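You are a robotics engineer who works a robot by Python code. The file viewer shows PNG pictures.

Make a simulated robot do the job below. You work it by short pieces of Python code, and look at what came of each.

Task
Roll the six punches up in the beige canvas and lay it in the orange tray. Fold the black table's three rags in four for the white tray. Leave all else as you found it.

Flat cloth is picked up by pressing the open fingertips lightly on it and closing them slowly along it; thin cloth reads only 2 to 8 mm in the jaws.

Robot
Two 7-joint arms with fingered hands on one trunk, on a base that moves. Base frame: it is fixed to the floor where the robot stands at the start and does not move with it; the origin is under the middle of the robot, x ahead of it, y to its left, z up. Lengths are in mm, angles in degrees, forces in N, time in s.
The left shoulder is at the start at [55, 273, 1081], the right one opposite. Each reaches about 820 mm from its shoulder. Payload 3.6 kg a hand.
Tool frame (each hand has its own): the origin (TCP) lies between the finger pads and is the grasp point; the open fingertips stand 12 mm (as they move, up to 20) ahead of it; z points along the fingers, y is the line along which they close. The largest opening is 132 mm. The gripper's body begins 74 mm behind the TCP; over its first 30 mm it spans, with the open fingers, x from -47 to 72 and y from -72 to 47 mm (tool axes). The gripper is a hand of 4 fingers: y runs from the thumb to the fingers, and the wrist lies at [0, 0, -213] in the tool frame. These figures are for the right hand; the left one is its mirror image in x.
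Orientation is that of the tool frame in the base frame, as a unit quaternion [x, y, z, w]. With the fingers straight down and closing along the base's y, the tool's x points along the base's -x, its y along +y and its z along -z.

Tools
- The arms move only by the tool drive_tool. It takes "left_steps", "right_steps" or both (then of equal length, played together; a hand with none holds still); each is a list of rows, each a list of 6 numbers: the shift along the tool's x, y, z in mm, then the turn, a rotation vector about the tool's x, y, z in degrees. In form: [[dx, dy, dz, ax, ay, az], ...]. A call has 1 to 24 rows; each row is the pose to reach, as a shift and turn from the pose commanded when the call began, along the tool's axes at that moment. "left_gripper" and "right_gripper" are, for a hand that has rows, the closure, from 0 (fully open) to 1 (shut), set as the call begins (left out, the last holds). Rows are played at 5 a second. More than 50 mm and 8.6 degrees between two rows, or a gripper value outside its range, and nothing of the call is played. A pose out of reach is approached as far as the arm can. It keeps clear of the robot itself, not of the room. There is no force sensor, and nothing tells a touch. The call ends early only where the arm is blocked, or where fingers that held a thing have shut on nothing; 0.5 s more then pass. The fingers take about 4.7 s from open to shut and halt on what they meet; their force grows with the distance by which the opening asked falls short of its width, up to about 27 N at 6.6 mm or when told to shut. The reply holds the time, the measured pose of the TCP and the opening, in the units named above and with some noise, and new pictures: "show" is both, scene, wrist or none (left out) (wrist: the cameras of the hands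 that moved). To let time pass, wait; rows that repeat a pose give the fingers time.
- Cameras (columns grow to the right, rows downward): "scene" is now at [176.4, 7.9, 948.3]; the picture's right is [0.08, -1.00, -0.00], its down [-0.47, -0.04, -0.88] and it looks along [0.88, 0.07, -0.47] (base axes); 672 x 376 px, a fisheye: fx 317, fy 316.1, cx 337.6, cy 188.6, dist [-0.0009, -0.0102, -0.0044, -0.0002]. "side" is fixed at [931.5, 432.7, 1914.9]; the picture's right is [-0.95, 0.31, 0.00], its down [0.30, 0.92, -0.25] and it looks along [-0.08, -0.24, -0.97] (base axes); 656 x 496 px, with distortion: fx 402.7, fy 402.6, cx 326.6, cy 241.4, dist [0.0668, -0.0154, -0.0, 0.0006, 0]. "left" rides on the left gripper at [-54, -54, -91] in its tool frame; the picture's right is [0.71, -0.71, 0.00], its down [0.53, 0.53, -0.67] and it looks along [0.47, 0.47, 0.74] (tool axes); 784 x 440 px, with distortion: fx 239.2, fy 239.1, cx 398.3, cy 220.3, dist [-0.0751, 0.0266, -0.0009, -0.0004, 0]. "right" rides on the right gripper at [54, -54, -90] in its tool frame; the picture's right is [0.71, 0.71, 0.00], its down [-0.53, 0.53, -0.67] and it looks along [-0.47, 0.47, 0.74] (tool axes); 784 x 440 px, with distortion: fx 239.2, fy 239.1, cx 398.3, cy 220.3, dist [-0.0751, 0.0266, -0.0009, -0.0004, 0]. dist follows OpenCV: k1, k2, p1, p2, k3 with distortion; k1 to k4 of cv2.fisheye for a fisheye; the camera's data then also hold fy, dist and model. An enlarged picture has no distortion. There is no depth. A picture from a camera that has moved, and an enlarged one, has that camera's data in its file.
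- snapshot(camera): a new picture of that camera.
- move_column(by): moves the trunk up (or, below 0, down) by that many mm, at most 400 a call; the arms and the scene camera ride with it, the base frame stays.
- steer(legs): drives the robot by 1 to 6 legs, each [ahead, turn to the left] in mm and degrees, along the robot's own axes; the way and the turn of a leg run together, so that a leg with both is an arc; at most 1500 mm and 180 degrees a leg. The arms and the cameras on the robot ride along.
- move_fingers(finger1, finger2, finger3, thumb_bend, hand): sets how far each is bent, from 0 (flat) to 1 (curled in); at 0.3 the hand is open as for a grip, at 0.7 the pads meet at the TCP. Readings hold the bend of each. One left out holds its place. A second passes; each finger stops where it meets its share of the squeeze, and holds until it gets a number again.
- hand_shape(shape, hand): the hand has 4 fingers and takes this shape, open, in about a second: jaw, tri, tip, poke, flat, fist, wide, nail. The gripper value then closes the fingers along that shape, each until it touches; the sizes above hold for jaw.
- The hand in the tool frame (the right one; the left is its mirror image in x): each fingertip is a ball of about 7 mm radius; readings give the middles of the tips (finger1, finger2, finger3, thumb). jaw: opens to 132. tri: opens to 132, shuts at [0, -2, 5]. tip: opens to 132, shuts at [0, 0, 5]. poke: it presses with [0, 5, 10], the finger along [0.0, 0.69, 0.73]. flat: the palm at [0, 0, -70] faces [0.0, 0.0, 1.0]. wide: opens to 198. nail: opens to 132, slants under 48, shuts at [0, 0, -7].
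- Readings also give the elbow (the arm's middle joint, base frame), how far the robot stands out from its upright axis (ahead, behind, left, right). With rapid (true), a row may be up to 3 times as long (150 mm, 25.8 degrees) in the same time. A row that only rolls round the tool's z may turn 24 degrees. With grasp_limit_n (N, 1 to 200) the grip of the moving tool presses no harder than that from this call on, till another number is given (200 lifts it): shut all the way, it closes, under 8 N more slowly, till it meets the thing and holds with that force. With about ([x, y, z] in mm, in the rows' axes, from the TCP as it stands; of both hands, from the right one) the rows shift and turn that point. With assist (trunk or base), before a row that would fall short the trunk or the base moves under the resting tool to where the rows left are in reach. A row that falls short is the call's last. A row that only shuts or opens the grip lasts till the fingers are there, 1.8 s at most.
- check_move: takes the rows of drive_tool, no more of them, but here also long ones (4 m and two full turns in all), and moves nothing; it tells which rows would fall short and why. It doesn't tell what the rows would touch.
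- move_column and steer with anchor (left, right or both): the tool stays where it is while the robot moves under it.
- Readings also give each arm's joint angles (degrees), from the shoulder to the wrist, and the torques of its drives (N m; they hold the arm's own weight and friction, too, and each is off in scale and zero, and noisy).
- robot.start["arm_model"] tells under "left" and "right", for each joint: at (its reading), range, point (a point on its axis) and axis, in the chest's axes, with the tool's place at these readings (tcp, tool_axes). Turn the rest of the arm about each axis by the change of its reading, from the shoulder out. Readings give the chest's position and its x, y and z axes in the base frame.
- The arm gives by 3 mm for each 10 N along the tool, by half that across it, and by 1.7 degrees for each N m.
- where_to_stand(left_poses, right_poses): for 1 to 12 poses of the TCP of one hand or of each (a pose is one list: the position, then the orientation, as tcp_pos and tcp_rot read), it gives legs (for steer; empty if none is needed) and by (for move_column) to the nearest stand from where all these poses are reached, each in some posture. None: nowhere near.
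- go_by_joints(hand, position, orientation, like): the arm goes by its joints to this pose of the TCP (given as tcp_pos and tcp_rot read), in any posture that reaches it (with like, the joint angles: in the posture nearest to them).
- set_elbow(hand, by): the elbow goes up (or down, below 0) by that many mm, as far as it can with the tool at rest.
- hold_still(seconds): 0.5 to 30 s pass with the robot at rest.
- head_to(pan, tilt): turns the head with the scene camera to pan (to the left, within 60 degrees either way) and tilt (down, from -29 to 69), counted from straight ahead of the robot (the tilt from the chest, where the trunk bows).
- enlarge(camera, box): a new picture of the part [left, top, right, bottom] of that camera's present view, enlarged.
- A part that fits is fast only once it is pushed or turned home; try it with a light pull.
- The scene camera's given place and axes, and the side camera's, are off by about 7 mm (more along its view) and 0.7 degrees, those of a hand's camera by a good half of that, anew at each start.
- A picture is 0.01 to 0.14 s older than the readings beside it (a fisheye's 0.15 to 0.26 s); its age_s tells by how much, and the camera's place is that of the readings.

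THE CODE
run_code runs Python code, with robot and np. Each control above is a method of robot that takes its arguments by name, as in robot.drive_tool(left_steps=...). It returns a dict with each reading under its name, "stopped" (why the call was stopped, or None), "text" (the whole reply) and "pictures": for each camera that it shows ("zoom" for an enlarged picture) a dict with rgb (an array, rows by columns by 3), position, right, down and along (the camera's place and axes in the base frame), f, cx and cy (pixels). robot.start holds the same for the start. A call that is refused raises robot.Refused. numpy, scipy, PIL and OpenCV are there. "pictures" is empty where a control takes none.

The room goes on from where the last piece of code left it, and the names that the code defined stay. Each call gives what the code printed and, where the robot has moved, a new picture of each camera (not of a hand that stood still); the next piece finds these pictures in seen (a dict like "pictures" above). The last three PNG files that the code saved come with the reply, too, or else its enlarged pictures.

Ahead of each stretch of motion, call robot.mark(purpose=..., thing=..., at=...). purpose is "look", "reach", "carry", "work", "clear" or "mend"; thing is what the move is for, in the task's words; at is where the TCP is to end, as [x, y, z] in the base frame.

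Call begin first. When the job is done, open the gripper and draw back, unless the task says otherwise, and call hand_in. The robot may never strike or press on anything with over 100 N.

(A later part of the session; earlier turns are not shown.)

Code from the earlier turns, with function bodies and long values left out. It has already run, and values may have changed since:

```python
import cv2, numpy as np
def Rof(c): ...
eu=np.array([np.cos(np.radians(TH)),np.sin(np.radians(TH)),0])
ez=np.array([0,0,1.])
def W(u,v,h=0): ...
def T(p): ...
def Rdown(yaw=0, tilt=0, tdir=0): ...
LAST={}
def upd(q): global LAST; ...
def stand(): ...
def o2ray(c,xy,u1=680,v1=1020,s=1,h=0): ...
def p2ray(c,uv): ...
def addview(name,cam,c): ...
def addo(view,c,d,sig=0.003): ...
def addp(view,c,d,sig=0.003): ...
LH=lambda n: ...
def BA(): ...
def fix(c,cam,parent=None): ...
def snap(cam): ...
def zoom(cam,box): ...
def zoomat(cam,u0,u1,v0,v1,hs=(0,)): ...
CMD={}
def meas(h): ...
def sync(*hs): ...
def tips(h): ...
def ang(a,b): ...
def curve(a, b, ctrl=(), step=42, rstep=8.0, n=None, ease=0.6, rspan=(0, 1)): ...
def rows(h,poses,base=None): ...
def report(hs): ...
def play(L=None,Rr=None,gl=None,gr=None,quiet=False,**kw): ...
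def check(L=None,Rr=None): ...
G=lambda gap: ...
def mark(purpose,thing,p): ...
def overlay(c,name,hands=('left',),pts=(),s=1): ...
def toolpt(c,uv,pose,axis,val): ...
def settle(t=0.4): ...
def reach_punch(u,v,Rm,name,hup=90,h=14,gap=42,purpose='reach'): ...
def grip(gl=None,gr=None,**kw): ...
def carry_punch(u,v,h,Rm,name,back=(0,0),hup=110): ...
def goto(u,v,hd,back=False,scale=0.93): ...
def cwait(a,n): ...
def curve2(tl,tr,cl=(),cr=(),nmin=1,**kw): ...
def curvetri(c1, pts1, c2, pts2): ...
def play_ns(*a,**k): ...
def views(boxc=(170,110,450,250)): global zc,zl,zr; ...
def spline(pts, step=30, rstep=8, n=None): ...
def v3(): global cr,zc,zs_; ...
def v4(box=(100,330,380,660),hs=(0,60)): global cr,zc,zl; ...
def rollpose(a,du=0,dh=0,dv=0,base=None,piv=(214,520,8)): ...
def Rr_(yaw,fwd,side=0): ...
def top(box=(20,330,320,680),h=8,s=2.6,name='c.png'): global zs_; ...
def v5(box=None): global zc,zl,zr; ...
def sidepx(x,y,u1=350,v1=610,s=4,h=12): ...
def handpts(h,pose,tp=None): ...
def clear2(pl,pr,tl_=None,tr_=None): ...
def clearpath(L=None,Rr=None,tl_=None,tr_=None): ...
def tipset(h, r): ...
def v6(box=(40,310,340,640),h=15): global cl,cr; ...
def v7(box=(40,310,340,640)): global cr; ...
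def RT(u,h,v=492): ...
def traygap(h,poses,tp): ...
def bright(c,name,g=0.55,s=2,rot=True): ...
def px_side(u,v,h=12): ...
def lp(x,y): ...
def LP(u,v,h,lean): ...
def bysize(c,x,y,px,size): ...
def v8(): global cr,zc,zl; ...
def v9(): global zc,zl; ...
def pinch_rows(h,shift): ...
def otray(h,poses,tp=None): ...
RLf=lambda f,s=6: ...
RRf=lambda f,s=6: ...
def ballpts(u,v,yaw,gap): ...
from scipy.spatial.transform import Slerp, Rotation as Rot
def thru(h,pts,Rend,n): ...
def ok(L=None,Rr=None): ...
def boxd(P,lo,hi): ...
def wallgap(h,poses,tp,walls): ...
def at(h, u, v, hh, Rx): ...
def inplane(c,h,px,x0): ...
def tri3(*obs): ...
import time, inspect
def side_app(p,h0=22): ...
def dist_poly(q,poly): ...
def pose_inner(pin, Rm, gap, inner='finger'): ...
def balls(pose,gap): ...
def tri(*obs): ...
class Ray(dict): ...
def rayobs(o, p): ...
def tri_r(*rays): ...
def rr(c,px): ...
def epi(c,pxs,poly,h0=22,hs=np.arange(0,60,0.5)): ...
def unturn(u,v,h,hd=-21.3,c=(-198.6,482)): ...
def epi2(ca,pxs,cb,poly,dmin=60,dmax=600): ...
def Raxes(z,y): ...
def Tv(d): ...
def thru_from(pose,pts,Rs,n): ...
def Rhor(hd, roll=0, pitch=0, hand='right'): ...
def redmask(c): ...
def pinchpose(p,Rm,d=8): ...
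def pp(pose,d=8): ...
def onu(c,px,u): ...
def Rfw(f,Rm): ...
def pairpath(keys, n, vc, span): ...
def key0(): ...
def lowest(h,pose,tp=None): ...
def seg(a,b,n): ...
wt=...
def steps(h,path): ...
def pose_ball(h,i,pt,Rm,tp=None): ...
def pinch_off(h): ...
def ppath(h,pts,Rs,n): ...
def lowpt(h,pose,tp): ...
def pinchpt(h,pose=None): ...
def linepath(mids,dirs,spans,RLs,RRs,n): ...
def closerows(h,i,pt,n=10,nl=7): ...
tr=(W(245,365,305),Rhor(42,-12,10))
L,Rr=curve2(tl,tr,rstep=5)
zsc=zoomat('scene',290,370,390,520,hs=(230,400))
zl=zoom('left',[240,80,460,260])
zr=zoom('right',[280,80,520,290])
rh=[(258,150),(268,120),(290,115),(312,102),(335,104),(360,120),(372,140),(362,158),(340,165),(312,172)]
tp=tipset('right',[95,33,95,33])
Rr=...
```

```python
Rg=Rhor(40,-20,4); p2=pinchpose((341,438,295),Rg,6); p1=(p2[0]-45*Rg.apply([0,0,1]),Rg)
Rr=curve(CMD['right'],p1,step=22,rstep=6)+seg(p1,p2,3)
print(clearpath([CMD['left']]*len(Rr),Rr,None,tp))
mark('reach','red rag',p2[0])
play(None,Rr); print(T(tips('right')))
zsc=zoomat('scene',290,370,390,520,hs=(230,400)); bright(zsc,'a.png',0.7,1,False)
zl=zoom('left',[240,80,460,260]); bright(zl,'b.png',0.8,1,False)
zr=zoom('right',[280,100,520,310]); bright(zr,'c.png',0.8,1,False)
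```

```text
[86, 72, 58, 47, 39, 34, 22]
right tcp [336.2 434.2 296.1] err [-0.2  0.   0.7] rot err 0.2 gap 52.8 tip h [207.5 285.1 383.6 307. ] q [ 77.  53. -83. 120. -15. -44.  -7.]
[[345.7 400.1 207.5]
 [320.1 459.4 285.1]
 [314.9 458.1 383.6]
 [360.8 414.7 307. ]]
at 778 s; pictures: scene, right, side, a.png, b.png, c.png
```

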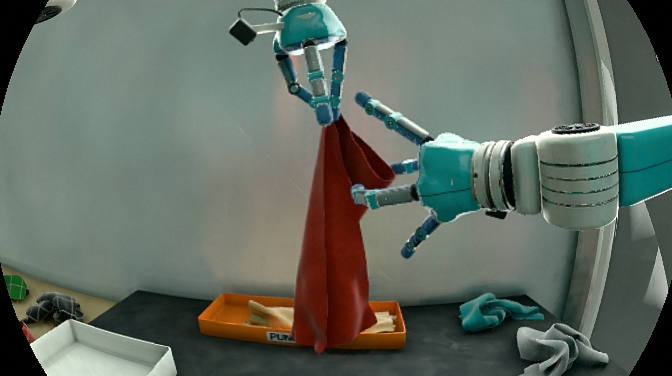

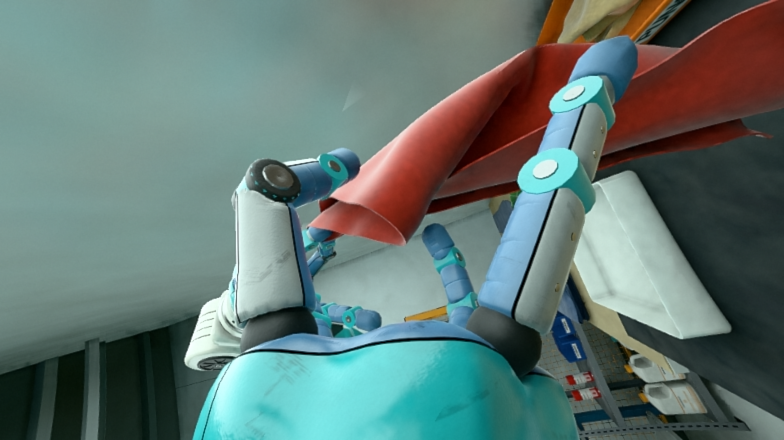

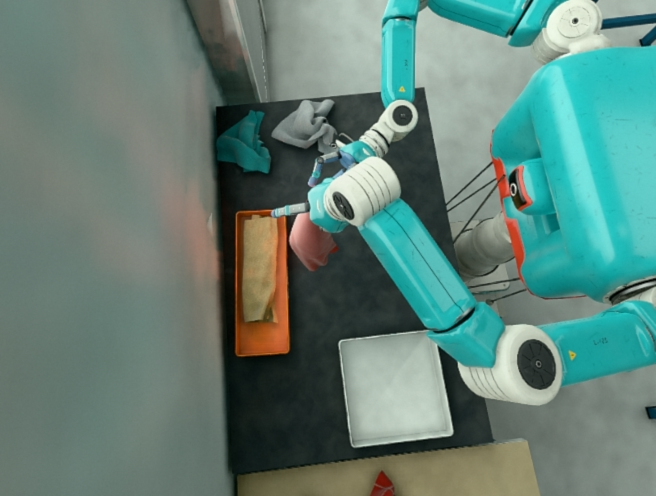

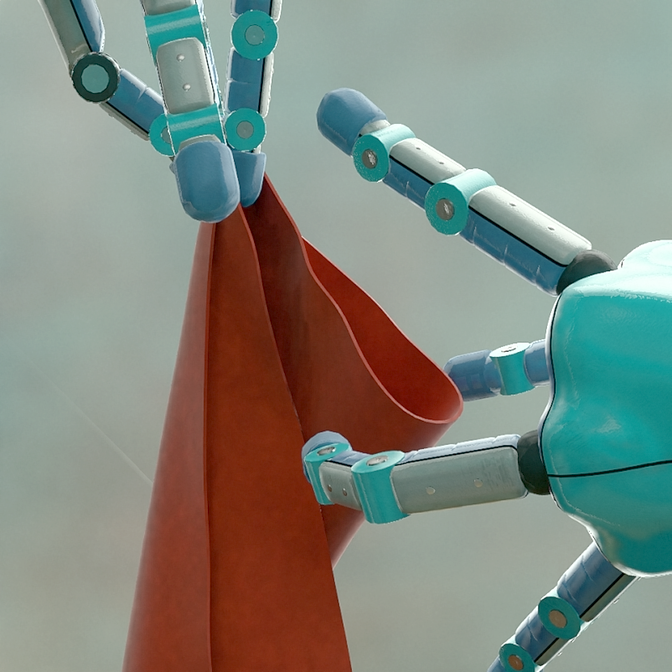

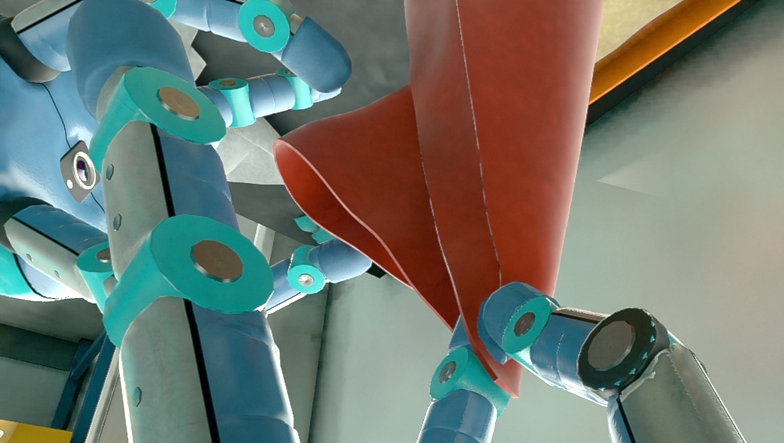

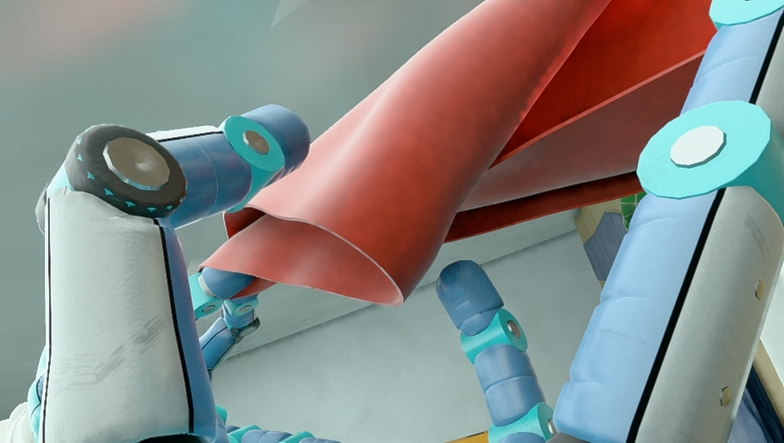

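```python
play_ns(None,[CMD['right']]*11,gr=1)
print(LAST['right_fingertips'],pinchpt('left'),pinchpt('right'),np.linalg.norm(pinchpt('left')-pinchpt('right')))
zsc=zoomat('scene',290,370,390,520,hs=(230,400)); bright(zsc,'a.png',0.7,1,False)
zl=zoom('left',[240,80,460,260]); bright(zl,'b.png',0.8,1,False)
zr=zoom('right',[280,100,520,310]); bright(zr,'c.png',0.8,1,False)
```

```text
right tcp [336.  433.9 296.2] err [-0.4 -0.2  0.8] rot err 0.1 gap 0.0 tip h [220.4 293.7 365.8 297.5] q [ 77.  53. -83. 120. -15. -44.  -7.]
[[80.6, 0.2, 2.3], [-0.2, 6.0, 9.9], [-74.3, -0.5, 3.8], [0.3, -6.0, 7.5]] [356.9 485.7 373.2] [343.1 439.7 294.8] 91.95529852198707
at 783 s; pictures: scene, right, side, a.png, b.png, c.png
```

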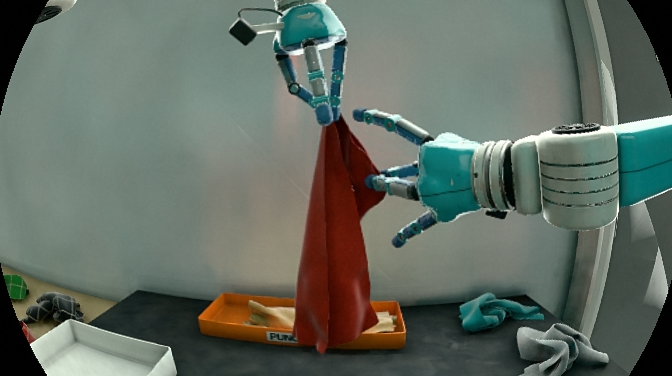

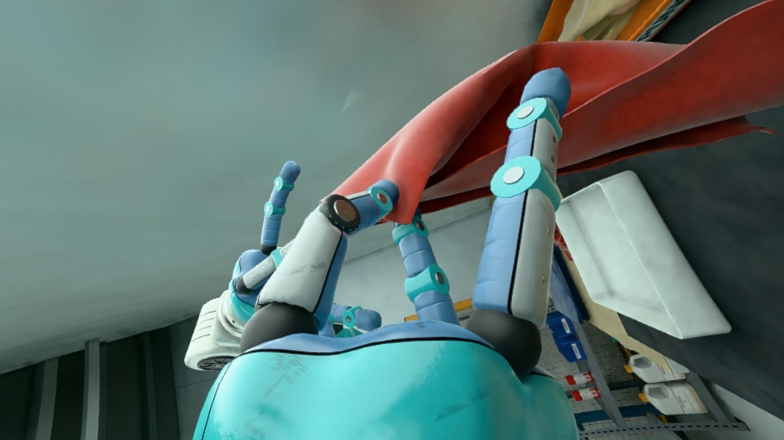

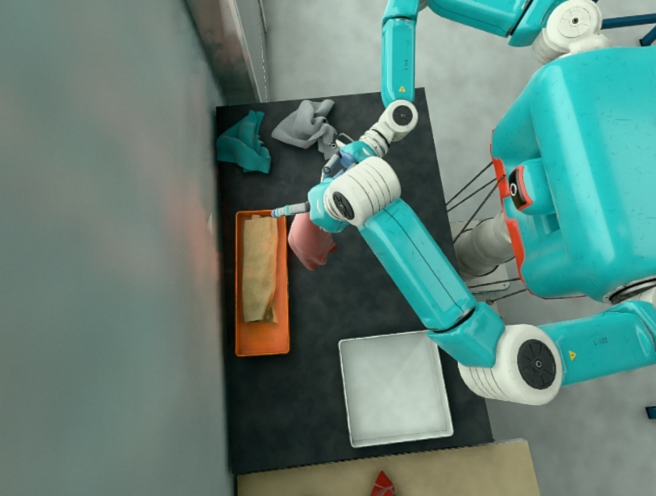

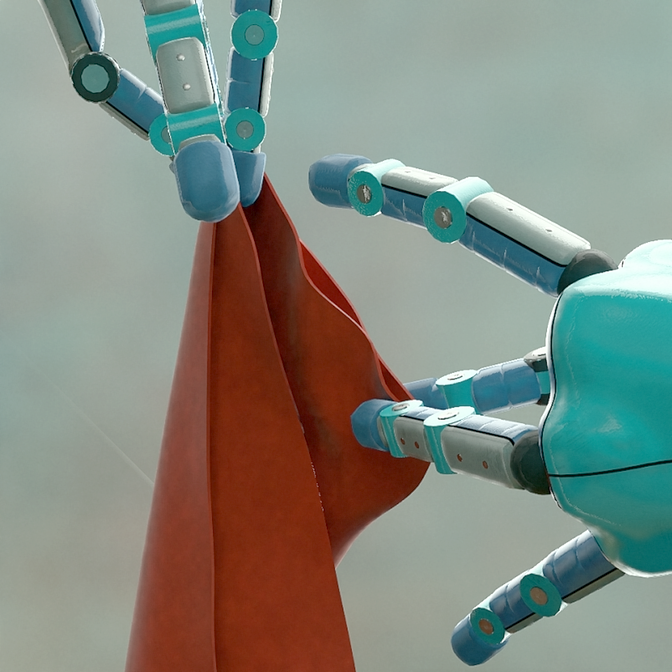

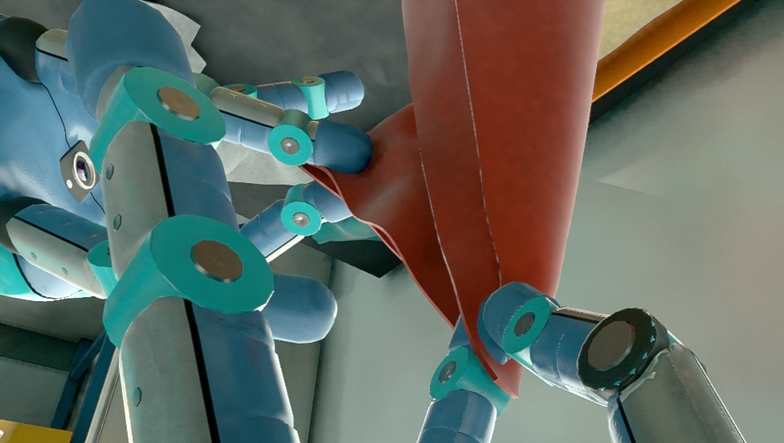

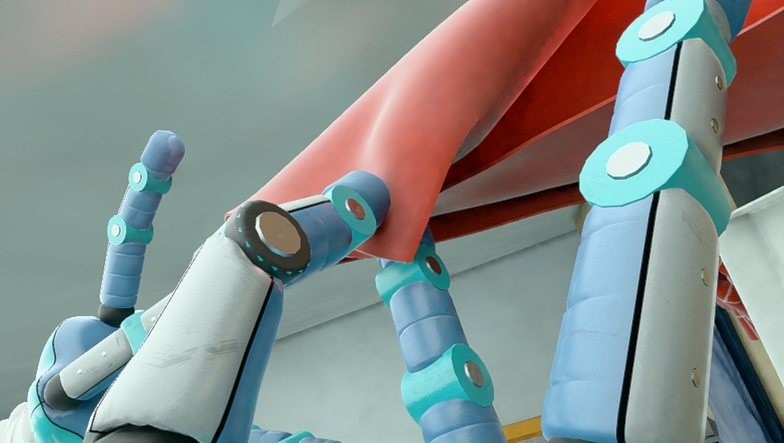

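```python
import inspect,time
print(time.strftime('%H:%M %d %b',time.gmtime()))
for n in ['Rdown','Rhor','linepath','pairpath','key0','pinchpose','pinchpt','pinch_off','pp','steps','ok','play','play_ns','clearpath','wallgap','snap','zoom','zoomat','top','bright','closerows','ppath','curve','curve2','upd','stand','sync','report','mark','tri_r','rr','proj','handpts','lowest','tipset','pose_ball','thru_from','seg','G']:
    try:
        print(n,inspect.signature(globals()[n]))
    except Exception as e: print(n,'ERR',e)
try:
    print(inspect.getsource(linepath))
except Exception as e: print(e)
report()
```

```text
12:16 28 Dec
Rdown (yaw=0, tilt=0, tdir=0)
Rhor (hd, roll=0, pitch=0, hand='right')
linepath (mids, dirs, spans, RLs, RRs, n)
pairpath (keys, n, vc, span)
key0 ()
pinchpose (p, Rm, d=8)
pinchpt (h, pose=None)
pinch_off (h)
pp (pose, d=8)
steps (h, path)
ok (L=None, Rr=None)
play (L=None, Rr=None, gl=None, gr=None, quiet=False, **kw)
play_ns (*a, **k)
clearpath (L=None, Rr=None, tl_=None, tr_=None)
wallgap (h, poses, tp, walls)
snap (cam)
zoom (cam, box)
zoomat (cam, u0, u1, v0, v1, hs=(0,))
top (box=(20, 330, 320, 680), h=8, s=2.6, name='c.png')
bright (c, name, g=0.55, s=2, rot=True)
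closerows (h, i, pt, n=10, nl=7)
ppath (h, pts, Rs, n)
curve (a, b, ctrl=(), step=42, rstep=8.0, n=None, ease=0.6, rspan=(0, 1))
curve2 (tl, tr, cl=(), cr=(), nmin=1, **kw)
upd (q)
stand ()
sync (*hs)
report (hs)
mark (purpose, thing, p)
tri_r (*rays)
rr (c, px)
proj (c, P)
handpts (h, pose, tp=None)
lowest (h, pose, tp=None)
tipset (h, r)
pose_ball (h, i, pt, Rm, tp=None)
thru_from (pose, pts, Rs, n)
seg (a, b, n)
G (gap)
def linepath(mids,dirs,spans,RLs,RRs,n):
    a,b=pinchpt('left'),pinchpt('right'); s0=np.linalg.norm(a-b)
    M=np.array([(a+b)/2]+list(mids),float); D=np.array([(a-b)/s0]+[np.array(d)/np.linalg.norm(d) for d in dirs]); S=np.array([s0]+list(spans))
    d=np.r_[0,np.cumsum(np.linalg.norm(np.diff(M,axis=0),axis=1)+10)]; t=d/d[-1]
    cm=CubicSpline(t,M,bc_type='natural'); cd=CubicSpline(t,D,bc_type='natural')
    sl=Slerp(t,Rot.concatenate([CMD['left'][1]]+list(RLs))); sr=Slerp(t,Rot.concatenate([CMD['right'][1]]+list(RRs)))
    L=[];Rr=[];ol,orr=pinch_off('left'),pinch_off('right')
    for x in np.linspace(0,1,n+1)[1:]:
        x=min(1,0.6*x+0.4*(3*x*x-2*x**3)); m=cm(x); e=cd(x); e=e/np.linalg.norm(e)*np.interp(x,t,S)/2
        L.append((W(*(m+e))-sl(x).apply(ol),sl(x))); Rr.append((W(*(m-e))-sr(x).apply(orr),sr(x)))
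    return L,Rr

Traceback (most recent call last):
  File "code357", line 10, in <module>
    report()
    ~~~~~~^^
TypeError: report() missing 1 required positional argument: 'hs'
at 783 s; pictures: none, as the robot has not moved
```

```python
report(['left','right'])
print(wt)
```

```text
left tcp [356.  489.7 379.8] err [ 1.  -0.3 -0.2] rot err 0.4 gap 0.0 tip h [357.3 371.5 396.2 374.5] q [108.  33. -72.  68. -80.  83. 150.]
right tcp [336.  433.9 296.2] err [-0.4 -0.2  0.8] rot err 0.1 gap 0.0 tip h [220.4 293.7 365.8 297.5] q [ 77.  53. -83. 120. -15. -44.  -7.]
[(array([ 98, 714,   0]), array([334, 718,  47])), (array([ 98, 947,   0]), array([334, 951,  47])), (array([ 98, 714,   0]), array([102, 951,  47])), (array([330, 714,   0]), array([334, 951,  47]))]
at 783 s; pictures: none, as the robot has not moved
```

```python
c=snap('scene'); bright(c,'a.png',0.7,2,False)
z=zoomat('side',150,500,300,700,hs=(0,350)); bright(z,'b.png',0.7,1,False)
c2=snap('side'); bright(c2,'c.png',0.8,2,False)
```

```text
at 783 s; pictures: a.png, b.png, c.png
```

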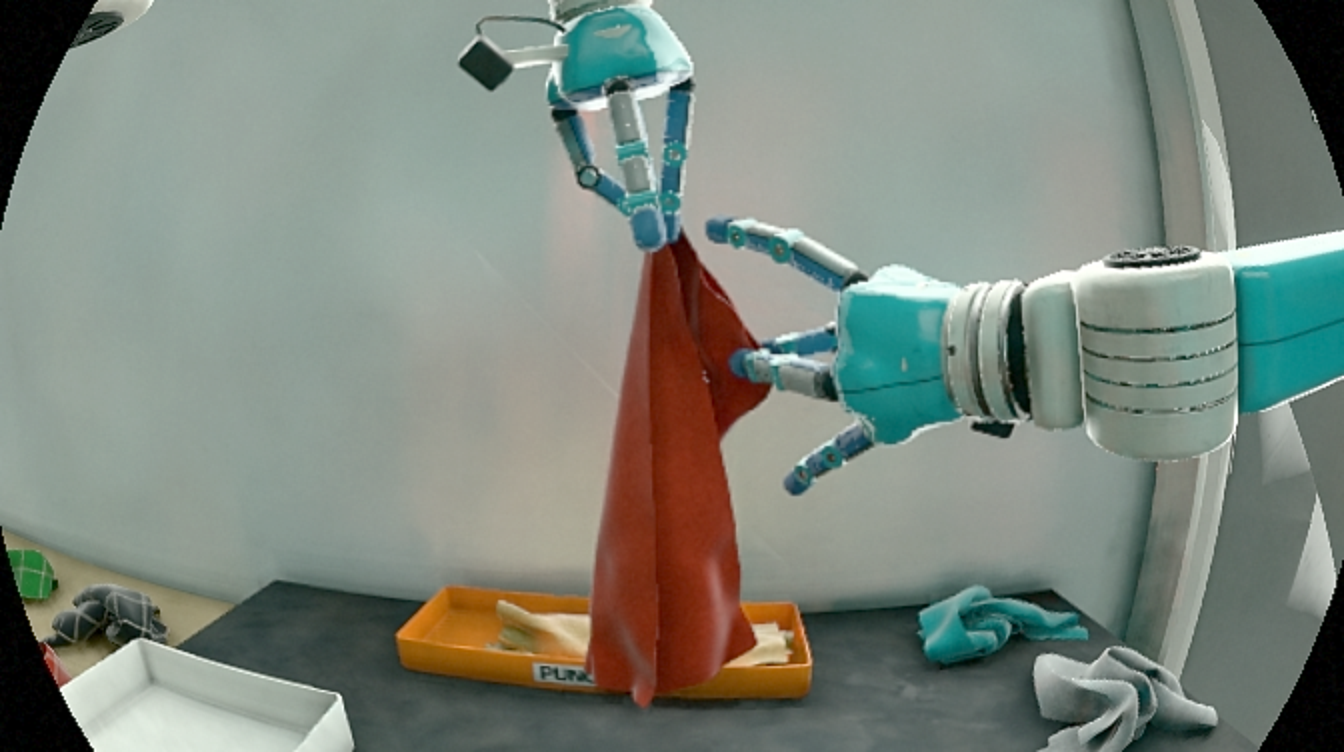

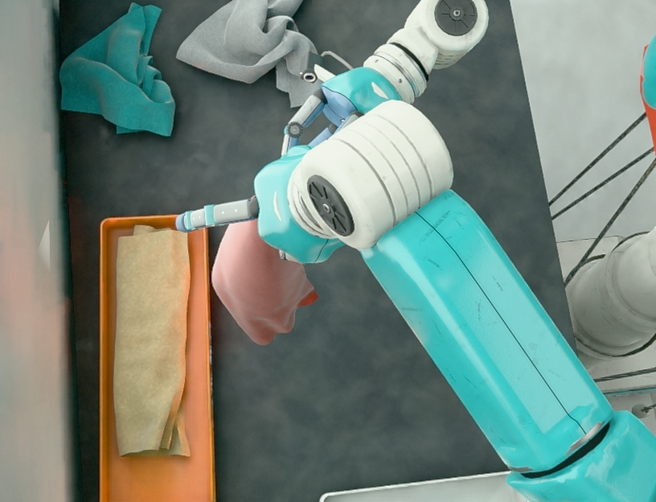

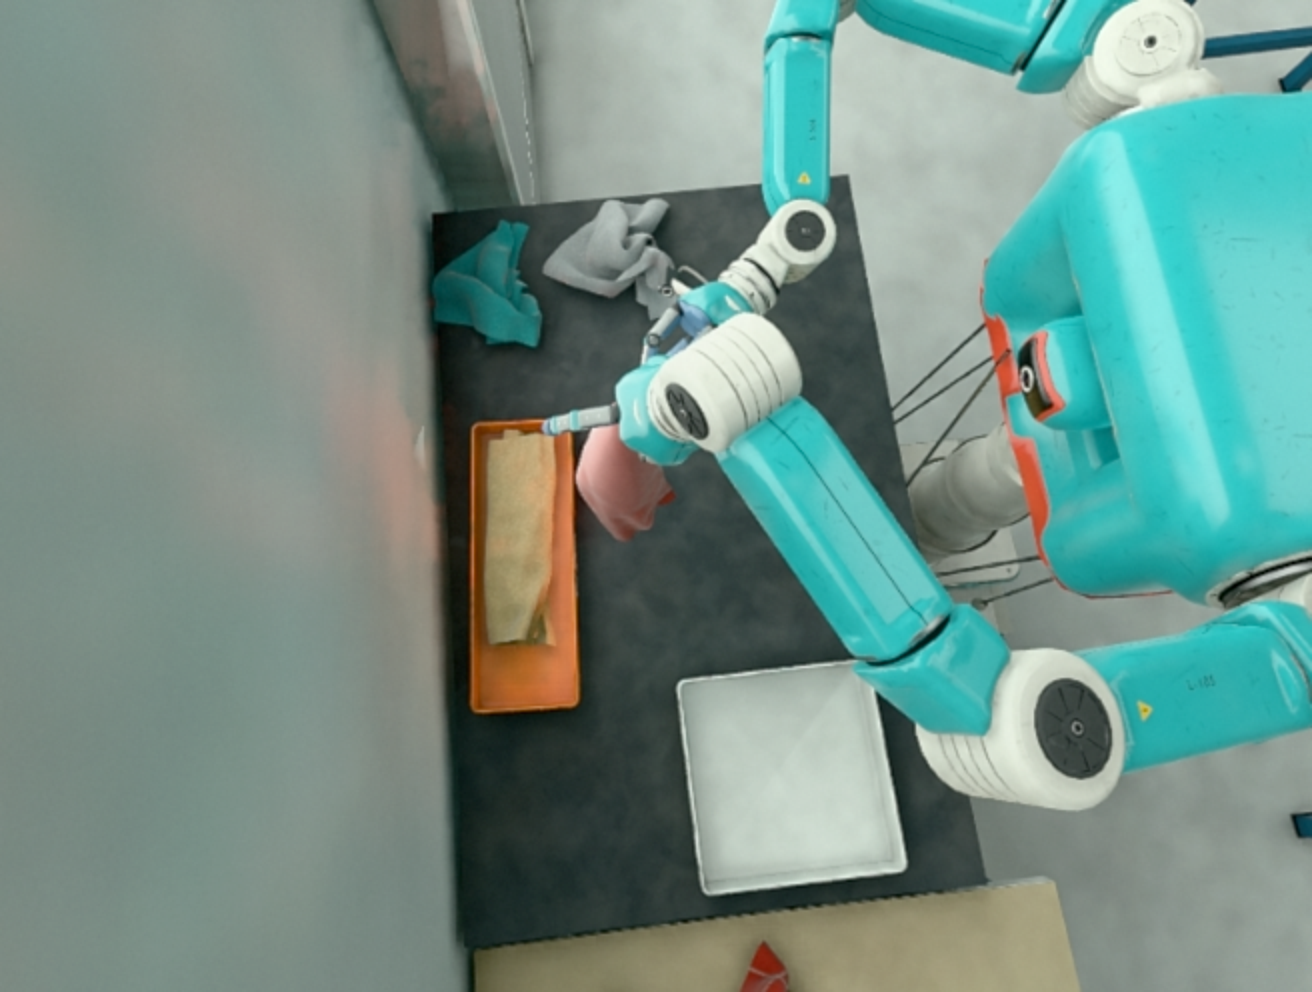

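```python
print(np.round(LAST['left_fingertips'],1)); print(np.round(LAST['right_fingertips'],1))
def Rl(yaw,side,fwd):
    # side>0: fingertips lean to +v ; fwd>0: fingertips lean to +u
    return Rot.from_rotvec(np.radians(fwd)*np.cross(eu,ez))*Rdown(yaw,abs(side),90 if side>=0 else -90)
def ppose(h,p,Rm): return (W(*p)-Rm.apply(pinch_off(h)),Rm)
res=[]
import itertools
t0=time.time()
for yl,yr in itertools.product(range(40,141,10),repeat=2):
    for sl,sr in ((0,0),(10,10),(0,20),(10,20),(20,20),(10,30),(20,30),(30,30)):
        a=ppose('left',(200,850,40),Rl(yl,-sl,20)); b=ppose('right',(200,753,40),Rl(yr,sr,20))
        res.append((yl,yr,sl,sr,clear2(a,b)[0]))
print(time.time()-t0)
res=np.array(res)
for sl,sr in ((0,0),(10,10),(0,20),(10,20),(20,20),(10,30),(20,30),(30,30)):
    m=res[(res[:,2]==sl)&(res[:,3]==sr)]
    print(sl,sr); print(m[:,4].reshape(11,11).round().astype(int))
```

```text
[[-83.2   0.    0.2]
 [ -0.2   5.9  10.2]
 [ 75.    0.2   4. ]
 [  0.   -0.7   5.5]]
[[ 80.6   0.2   2.3]
 [ -0.2   6.    9.9]
 [-74.3  -0.5   3.8]
 [  0.3  -6.    7.5]]
0.9629859924316406
0 0
[[-15 -15 -15 -16 -15 -15 -15 -15 -15 -15 -15]
 [-15 -15 -15 -15 -15 -15 -15 -15 -15 -17 -15]
 [-15 -14 -14 -14 -14 -14 -14 -14 -17 -14 -14]
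 [-15 -14 -14 -14 -14 -14 -14 -16 -14 -14 -14]
 [-14 -14 -14 -14 -14 -14 -17 -14 -14 -14 -14]
 [-13 -13 -13 -13 -14 -17 -13 -13 -13 -13 -13]
 [-13 -13 -13 -14 -17 -13 -13 -13 -13 -13 -13]
 [-12 -12 -14 -15 -12 -12 -12 -12 -12 -12 -16]
 [-12 -14 -15 -12 -12 -12 -12 -12 -12 -12 -12]
 [-11 -18 -11 -11 -11 -11 -11 -11 -11 -11 -11]
 [-11 -11 -11 -11 -11 -11 -11 -15 -11 -11 -11]]
10 10
[[ 17   6  -5 -10  -6   1  12   6  -1  -8 -13]
 [  5   7  -2  -4  -2   5   5  -4 -11 -16  -6]
 [ -6  -2   4   1   2   7  -3 -13 -17  -7   2]
 [ -9  -4   0   5   6  -2 -12 -16  -8   1  10]
 [ -7  -2   2   6  -2 -12 -17  -7   1  10  10]
 [  3   6   7  -2 -12 -16  -7   3   6   3   0]
 [ 14   5  -3 -12 -17  -7   3   5   1  -3  -7]
 [  7  -3 -12 -15  -7   3   6   6   2  -3  -9]
 [ -1 -11 -16  -8   1   9   2   2   6   1  -2]
 [ -9 -14  -7   1  10   6  -2  -3   1  11  10]
 [ -9  -6   2  10  13   2  -6  -8  -2   9  21]]
0 20
[[ 17   4  -8 -13  -4   6  10   2  -5 -12  -8]
 [  7   4  -8  -8   1   9   2  -7 -13 -13  -4]
 [ -2   3  -2  -1   5   4  -7 -15 -13  -5   4]
 [ -4   1   5   6   6  -5 -14 -13  -4   5  13]
 [ -2   1   3   4  -2 -13 -14  -4   6  10   9]
 [  2   4   5   0 -11 -16  -6   5   5   3   2]
 [ 12  10   1  -9 -16  -8   3   7   4   1  -3]
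 [  9   0  -8 -17 -10   0  10   6   6   2  -4]
 [  1  -8 -16 -11  -2   8   5  -1   0   5   1]
 [ -6 -15 -10  -3   6  11   0  -8  -5   6  11]
 [ -5  -9  -1   6  13   6  -5 -15  -6   7  20]]
10 20
[[ 21   9  -3 -10  -5   6  16   7  -2 -10  -8]
 [ 11   9  -1  -4   2  11   7  -2 -11 -13  -4]
 [  1   5   4   3   7   8  -3 -12 -15  -5   4]
 [ -3   1   4   8   9  -2 -13 -15  -6   4  14]
 [ -3   0   4   7   0 -12 -16  -5   5  14  11]
 [  4   7  10   0 -10 -16  -6   5   8   5   1]
 [ 15  10   0 -10 -18  -7   5   8   4   0  -3]
 [ 10   0  -9 -16  -8   3  12   9   6   3  -2]
 [  1  -8 -16  -8   2  13   8   3   6   8   5]
 [ -7 -14  -8   2  11  11   2  -3   1  12  16]
 [ -4  -6   1  11  18   6  -4  -8  -1  12  24]]
20 20
[[ 26  15   3  -3  -1   7  18  10   1  -8  -7]
 [ 14  15   6   2   4  12  11   1  -9 -13  -6]
 [  3   6  10   7  10  12   1  -9 -16  -6   4]
 [ -4   1   7  12  12   1 -10 -15  -5   4  13]
 [ -1   5  10  12   1 -10 -17  -5   5  15  16]
 [  9  13  12   1 -10 -16  -5   6  14  10   5]
 [ 20  11   1 -10 -16  -5   6  14   8   3  -2]
 [ 10   1  -9 -16  -5   6  15  13   7   2  -1]
 [  1  -9 -15  -5   5  17  10   8  12   8   7]
 [ -7 -13  -5   5  15  13   5   3   8  18  18]
 [ -3  -4   4  14  19   8  -1  -1   6  17  30]]
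10 30
[[ 23  11  -1  -6   0  12  16   7  -3  -7  -1]
 [ 18  12   3   1   8  18   8  -2 -11 -12  -2]
 [  9  12   9   9  15  10  -2 -12 -13  -3   6]
 [  3   5   8  11  12   0 -11 -15  -3   7  16]
 [  1   3   6   9   1 -10 -13  -4   7  15  12]
 [  6   9  11   2  -9 -15  -4   7   9   7   4]
 [ 16  13   2  -8 -15  -6   6  10   7   4   2]
 [ 12   3  -7 -17  -7   4  16  14  11   8   6]
 [  4  -6 -14  -8   3  14  14   9  11  15  13]
 [ -3 -12  -9   2  12  18   8   2   5  15  23]
 [  3  -2   1  10  20  11   1  -4   2  13  26]]
20 30
[[ 29  16   5  -1   3  13  21  10   1  -4  -1]
 [ 21  18   9   6  11  20  12   1  -9 -11  -3]
 [ 11  12  15  13  18  13   1  -9 -13  -3   6]
 [  3   7  11  16  14   2  -9 -13  -3   7  16]
 [  3   8  13  15   3  -9 -15  -4   8  18  18]
 [ 11  15  14   3  -8 -16  -4   8  17  12   8]
 [ 21  14   3  -8 -15  -5   8  16  12   7   3]
 [ 12   3  -7 -16  -5   7  19  17  13   8   5]
 [  3  -6 -15  -6   6  17  18  14  16  15  14]
 [ -4 -10  -6   4  15  20  11   7  11  20  25]
 [  3   1   5  13  24  14   4   1   8  19  31]]
30 30
[[ 34  23  12   6   8  16  24  13   4  -2   1]
 [ 22  23  15  12  15  22  14   4  -7 -14  -1]
 [ 11  15  20  19  22  16   4  -6 -13  -4   6]
 [  6  12  18  25  17   5  -7 -14  -3   6  15]
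 [  9  15  21  16   4  -8 -15  -3   8  18  24]
 [ 17  23  15   4  -8 -15  -3   9  20  20  14]
 [ 23  14   4  -7 -14  -3   9  21  20  14   7]
 [ 12   3  -7 -14  -3   9  21  25  19  12   7]
 [  3  -8 -13  -4   8  20  22  20  22  17  15]
 [ -1 -11  -4   6  18  23  16  13  18  27  26]
 [  5   2   7  16  27  17  10   8  15  25  38]]
at 783 s; pictures: none, as the robot has not moved
```

```python
def rotb(pose,th):
    su,sv,_=stand(); c=W(su,sv,0); Q=Rot.from_rotvec(np.radians(th)*ez); return (c+Q.apply(pose[0]-c),Q*pose[1])
def pair(u,vc,h,RL,RR,span=97,du=0,dh=0):
    dv=np.sqrt(span**2-du**2-dh**2)/2
    return ppose('left',(u+du/2,vc+dv,h+dh/2),RL),ppose('right',(u-du/2,vc-dv,h-dh/2),RR)
for th in (18,23,28):
    keys=[(150,350,15),(150,290,15),(218,246,20),(268,203,28),(322,150,35),(284,137,35),(240,107,30),(205,75,25),(185,60,20)]
    L=[];Rr=[]
    for u,h,f in keys:
        a,b=pair(u,812,h,Rl(110,-22,f),Rl(110,30,f)); L.append(rotb(a,-th)); Rr.append(rotb(b,-th))
    print(th,ok(L,Rr)[:700])
print(LAST.keys())
print({k:v for k,v in LAST.items() if 'stand' in k or 'out' in k})
```

```text
18 every row is in reach
left fingertips at the last pose, as now bent (base frame): [[875.0, 531.0, 876.0], [849.0, 456.0, 904.0], [834.0, 394.0, 944.0], [855.0, 458.0, 910.0]]
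right fingertips at the last pose, as now bent (base frame): [[801.0, 295.0, 886.0], [799.0, 375.0, 903.0], [800.0, 443.0, 935.0], [808.0, 372.0, 911.0]]

23 every row is in reach
left fingertips at the last pose, as now bent (base frame): [[893.0, 482.0, 876.0], [860.0, 410.0, 904.0], [841.0, 349.0, 944.0], [867.0, 411.0, 910.0]]
right fingertips at the last pose, as now bent (base frame): [[798.0, 253.0, 886.0], [803.0, 333.0, 903.0], [810.0, 401.0, 935.0], [812.0, 330.0, 911.0]]

28 every row is in reach
left fingertips at the last pose, as now bent (base frame): [[907.0, 432.0, 876.0], [868.0, 363.0, 904.0], [843.0, 304.0, 944.0], [874.0, 363.0, 910.0]]
right fingertips at the last pose, as now bent (base frame): [[792.0, 212.0, 886.0], [804.0, 291.0, 903.0], [817.0, 358.0, 935.0], [812.0, 287.0, 911.0]]

dict_keys(['stopped', 'text', 't', 'left_tcp_pos', 'left_tcp_rot', 'left_finger_gap', 'left_shape', 'left_bend', 'left_fingertips', 'left_joint angles', 'left_joint torques', 'left_elbow', 'right_tcp_pos', 'right_tcp_rot', 'right_finger_gap', 'right_shape', 'right_bend', 'right_fingertips', 'right_joint angles', 'right_joint torques', 'right_elbow', 'trunk travel left (down, up)', 'robot x, y, heading', 'stands out', 'chest position', 'chest axes', 'head pan, tilt', 'arm_model', "left joints allow a turn about the tool's z of", 'left hand out of reach, approached as far as the arm can', "right joints allow a turn about the tool's z of", 'stopped in row 5 (left hand)', 'stopped in row 1 (left hand)', 'stopped in row 6 (left hand)', 'stopped in row 5 (right hand)'])
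{'stands out': [640.0, 260.0, 360.0, 520.0], "left joints allow a turn about the tool's z of": [320.0, -20.0], 'left hand out of reach, approached as far as the arm can': 'row 4 (row 4: joint 4, 6 at its end (1 is at the shoulder); short by 14.0 mm and 2.0 degrees)', "right joints allow a turn about the tool's z of": [250.0, -230.0]}
at 783 s; pictures: scene, side
```

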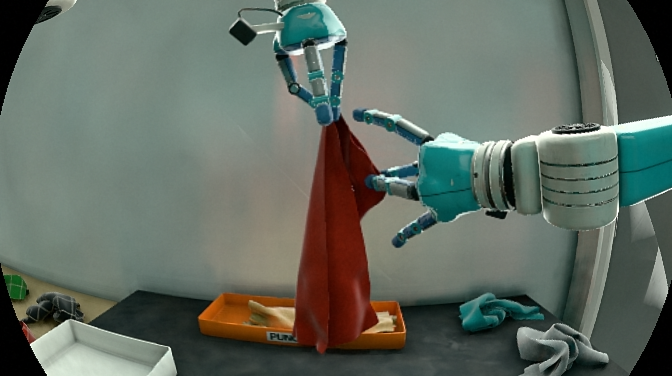

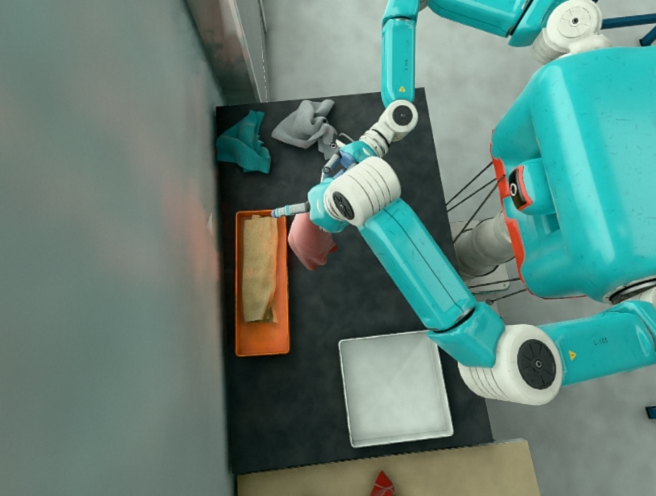

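```python
for th in (0,6,12):
    keys=[(150,350,15),(150,290,15),(218,246,20),(268,203,28),(322,150,35),(284,137,35),(240,107,30),(205,75,25),(185,60,20)]
    L=[];Rr=[]
    for u,h,f in keys:
        a,b=pair(u,812,h,Rl(110,-22,f),Rl(110,30,f)); L.append(rotb(a,-th)); Rr.append(rotb(b,-th))
    print(th,ok(L,Rr)[:500])
print(LAST['left_bend'],LAST['right_bend'])
```

```text
0 right hand would fall short: row 1, 2, 3, 4, 5, 6, 7, 8, 9 (row 1: the arm would meet the robot's body; short by 52.0 mm and 10.0 degrees; no clear posture reaches the last pose from here; it does with the tool turned by [26.0, 4.0, 15.0] degrees about the base axes; with assist the robot looks for a place from which the rows are in reach)
left fingertips at the last pose, as now bent (base frame): [[777.0, 689.0, 876.0], [775.0, 610.0, 904.0], [781.0, 547.0, 944.0], [781.0, 613.0, 910.0]]
right
6 right hand would fall short: row 1, 2, 3, 4, 5, 6, 7, 8, 9 (row 1: the arm would meet the robot's body; short by 22.0 mm and 4.0 degrees; the last pose is in reach with the trunk moved by -400.0 mm; with assist the robot looks for a place from which the rows are in reach)
left fingertips at the last pose, as now bent (base frame): [[815.0, 640.0, 876.0], [805.0, 562.0, 904.0], [804.0, 498.0, 944.0], [811.0, 564.0, 910.0]]
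right fingertips at the last pose, as now bent (base frame): [[792.0, 394.
12 every row is in reach
left fingertips at the last pose, as now bent (base frame): [[848.0, 587.0, 876.0], [829.0, 510.0, 904.0], [822.0, 447.0, 944.0], [836.0, 512.0, 910.0]]
right fingertips at the last pose, as now bent (base frame): [[799.0, 344.0, 886.0], [789.0, 424.0, 903.0], [783.0, 492.0, 935.0], [798.0, 422.0, 911.0]]

[0.19, 0.66, 0.28, 0.7] [0.2, 0.66, 0.27, 0.7]
at 783 s; pictures: scene, side
```

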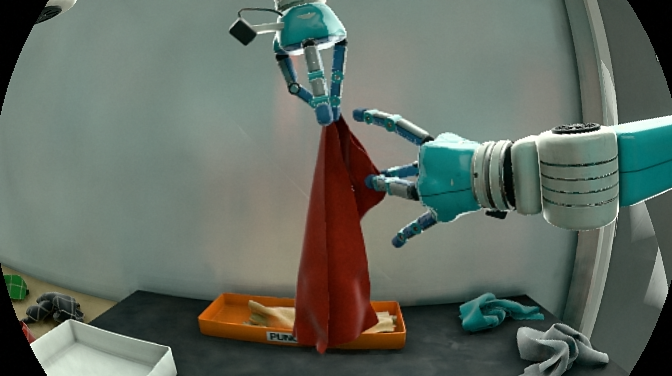

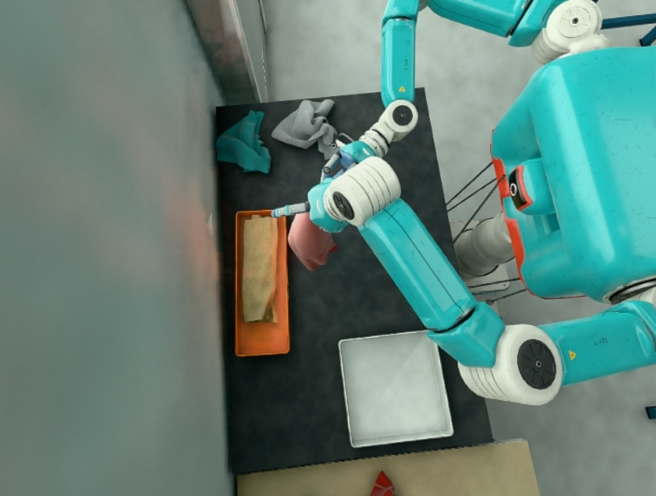

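```python
TH_=20
a,b=pair(165,812,355,Rl(110,-24,15),Rl(110,32,15),span=96); a=rotb(a,-TH_); b=rotb(b,-TH_)
pa,pb=pinchpt('left',a),pinchpt('right',b); print(pa,pb)
m1=(pa+pb)/2; d1=pa-pb
a0,b0=pinchpt('left'),pinchpt('right'); m0=(a0+b0)/2; d0=(a0-b0)/np.linalg.norm(a0-b0); d1=d1/np.linalg.norm(d1)
SL=Slerp([0,1],Rot.concatenate([CMD['left'][1],a[1]])); SR=Slerp([0,1],Rot.concatenate([CMD['right'][1],b[1]]))
best=[]
for fl in (0.2,0.35,0.5,0.65,0.8):
  for fr in (0.1,0.2,0.35,0.5,0.65):
    for fd in (0.35,0.5,0.7,0.85):
        dm=d0*(1-fd)+d1*fd
        L,Rr=linepath([(m0+m1)/2,m1],[dm,d1],[94,96],[SL(fl),a[1]],[SR(fr),b[1]],20)
        cp=clearpath(L,Rr); best.append((min(cp),fl,fr,fd,steps('left',L),steps('right',Rr),cp))
best.sort(key=lambda x:-x[0])
for x in best[:8]: print(x)
```

```text
[278.9 713.5 355. ] [246.  623.3 355. ]
(18, 0.2, 0.1, 0.85, (np.float64(14.4), np.float64(8.8)), (np.float64(13.7), np.float64(6.4)), [21, 21, 21, 20, 18, 18, 20, 22, 25, 27, 23, 21, 20, 20, 20, 20, 21, 21, 22, 20])
(16, 0.2, 0.2, 0.85, (np.float64(14.4), np.float64(8.8)), (np.float64(13.7), np.float64(5.7)), [20, 21, 20, 19, 17, 16, 16, 18, 20, 21, 18, 17, 16, 17, 18, 18, 19, 21, 22, 20])
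(16, 0.35, 0.1, 0.85, (np.float64(14.4), np.float64(7.1)), (np.float64(13.7), np.float64(6.4)), [20, 21, 20, 18, 16, 16, 18, 21, 25, 29, 28, 26, 26, 25, 24, 23, 23, 23, 23, 20])
(15, 0.8, 0.1, 0.5, (np.float64(14.3), np.float64(8.8)), (np.float64(13.1), np.float64(6.4)), [19, 18, 17, 16, 15, 15, 18, 22, 29, 36, 34, 32, 30, 29, 27, 26, 25, 25, 23, 20])
(14, 0.2, 0.1, 0.7, (np.float64(14.4), np.float64(8.8)), (np.float64(13.5), np.float64(6.4)), [20, 21, 21, 20, 19, 17, 17, 17, 18, 20, 16, 14, 14, 14, 15, 17, 18, 20, 22, 20])
(14, 0.35, 0.1, 0.7, (np.float64(14.4), np.float64(7.1)), (np.float64(13.5), np.float64(6.4)), [20, 20, 20, 19, 17, 15, 14, 16, 18, 21, 20, 19, 19, 19, 20, 20, 21, 22, 23, 20])
(14, 0.5, 0.1, 0.35, (np.float64(14.6), np.float64(5.5)), (np.float64(12.8), np.float64(6.4)), [19, 19, 18, 17, 16, 15, 15, 14, 15, 17, 15, 14, 14, 15, 16, 18, 19, 21, 22, 20])
(14, 0.5, 0.1, 0.5, (np.float64(14.4), np.float64(5.5)), (np.float64(13.1), np.float64(6.4)), [20, 19, 19, 17, 16, 15, 14, 14, 15, 19, 18, 17, 18, 18, 19, 20, 21, 22, 23, 20])
at 783 s; pictures: none, as the robot has not moved
```

```python
dm=d0*0.15+d1*0.85
L,Rr=linepath([(m0+m1)/2,m1],[dm,d1],[94,96],[SL(0.3),a[1]],[SR(0.1),b[1]],19)
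print(clearpath(L,Rr),steps('left',L),steps('right',Rr)); s=ok(L,Rr); print(s[:200])
if s.startswith('every'):
    mark('carry','red rag',b[0]); play_ns(L,Rr)
    c=snap('scene'); bright(c,'a.png',0.7,2,False)
```

```text
[20, 21, 20, 18, 16, 17, 19, 22, 26, 27, 25, 24, 23, 23, 23, 22, 22, 23, 20] (np.float64(15.1), np.float64(8.0)) (np.float64(14.4), np.float64(6.7))
every row is in reach
left fingertips at the last pose, as now bent (base frame): [[863.0, 522.0, 1170.0], [836.0, 448.0, 1199.0], [822.0, 386.0, 1240.0], [843.0, 449.0, 1205.0]]
right fingertips at t
left tcp [280.8 717.4 362.6] err [0.  0.5 0.3] rot err 0.2 gap 0.0 tip h [324.  352.9 393.7 357.8] q [ 82.  72. -52.  94. -62.  87.  42.]
right tcp [242.6 619.7 363. ] err [-0.   0.1  0.9] rot err 0.2 gap 0.0 tip h [329.2 352.5 389.5 359.2] q [127.  23. -91.  86. 104. -50. -91.]
at 788 s; pictures: scene, right, left, side, a.png
```

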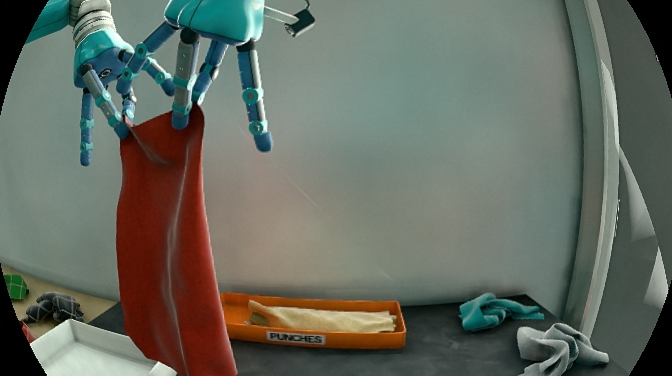

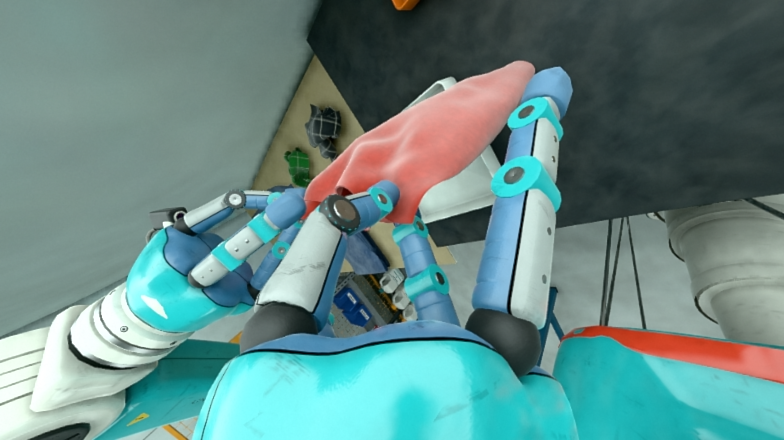

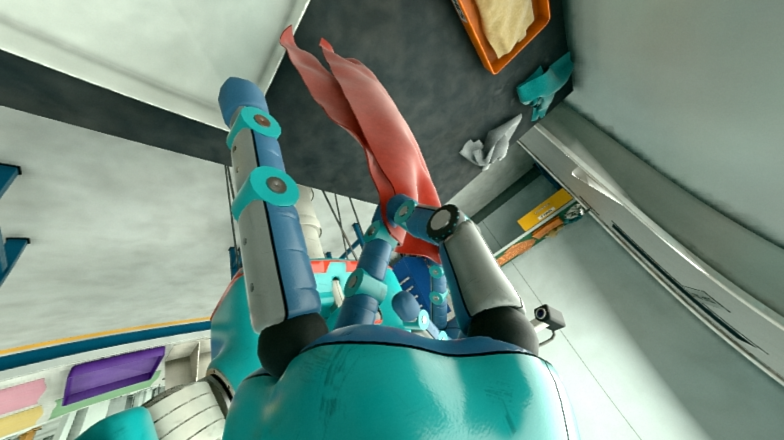

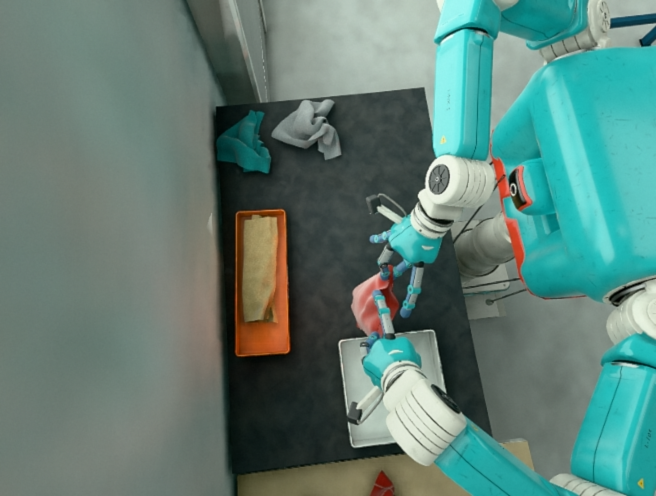

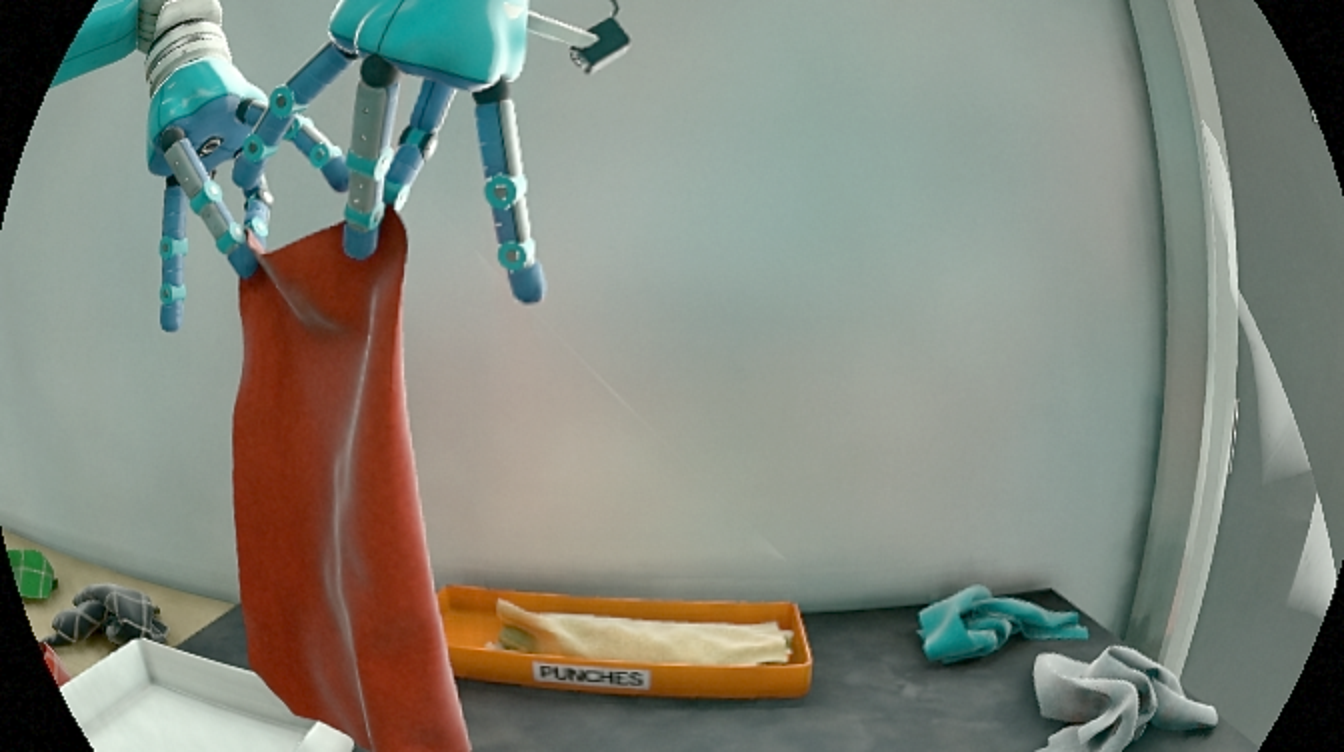

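```python
cs=snap('scene'); cl=snap('left'); cr=snap('right')
z=zoom('scene',[60,230,290,376]); bright(z,'a.png',0.6,2,False)
zl=zoom('left',[230,0,480,260]); bright(zl,'b.png',0.8,2,False)
print(tri_r(rr(cs,(125,335)),rr(cl,(323,42))), tri_r(rr(cs,(125,335)),rr(cl,(287,30))), tri_r(rr(cs,(145,355)),rr(cl,(287,30))))
print(z['rgb'].shape,zl['rgb'].shape)
```

```text
(array([271.8, 714.7, 115.7]), [22.8, 22.8]) (array([269.6, 735.1, 105.5]), [6.2, 6.2]) (array([270. , 721.4,  75.4]), [2.6, 2.6])
(672, 672, 3) (443, 784, 3)
at 794 s; pictures: a.png, b.png
```

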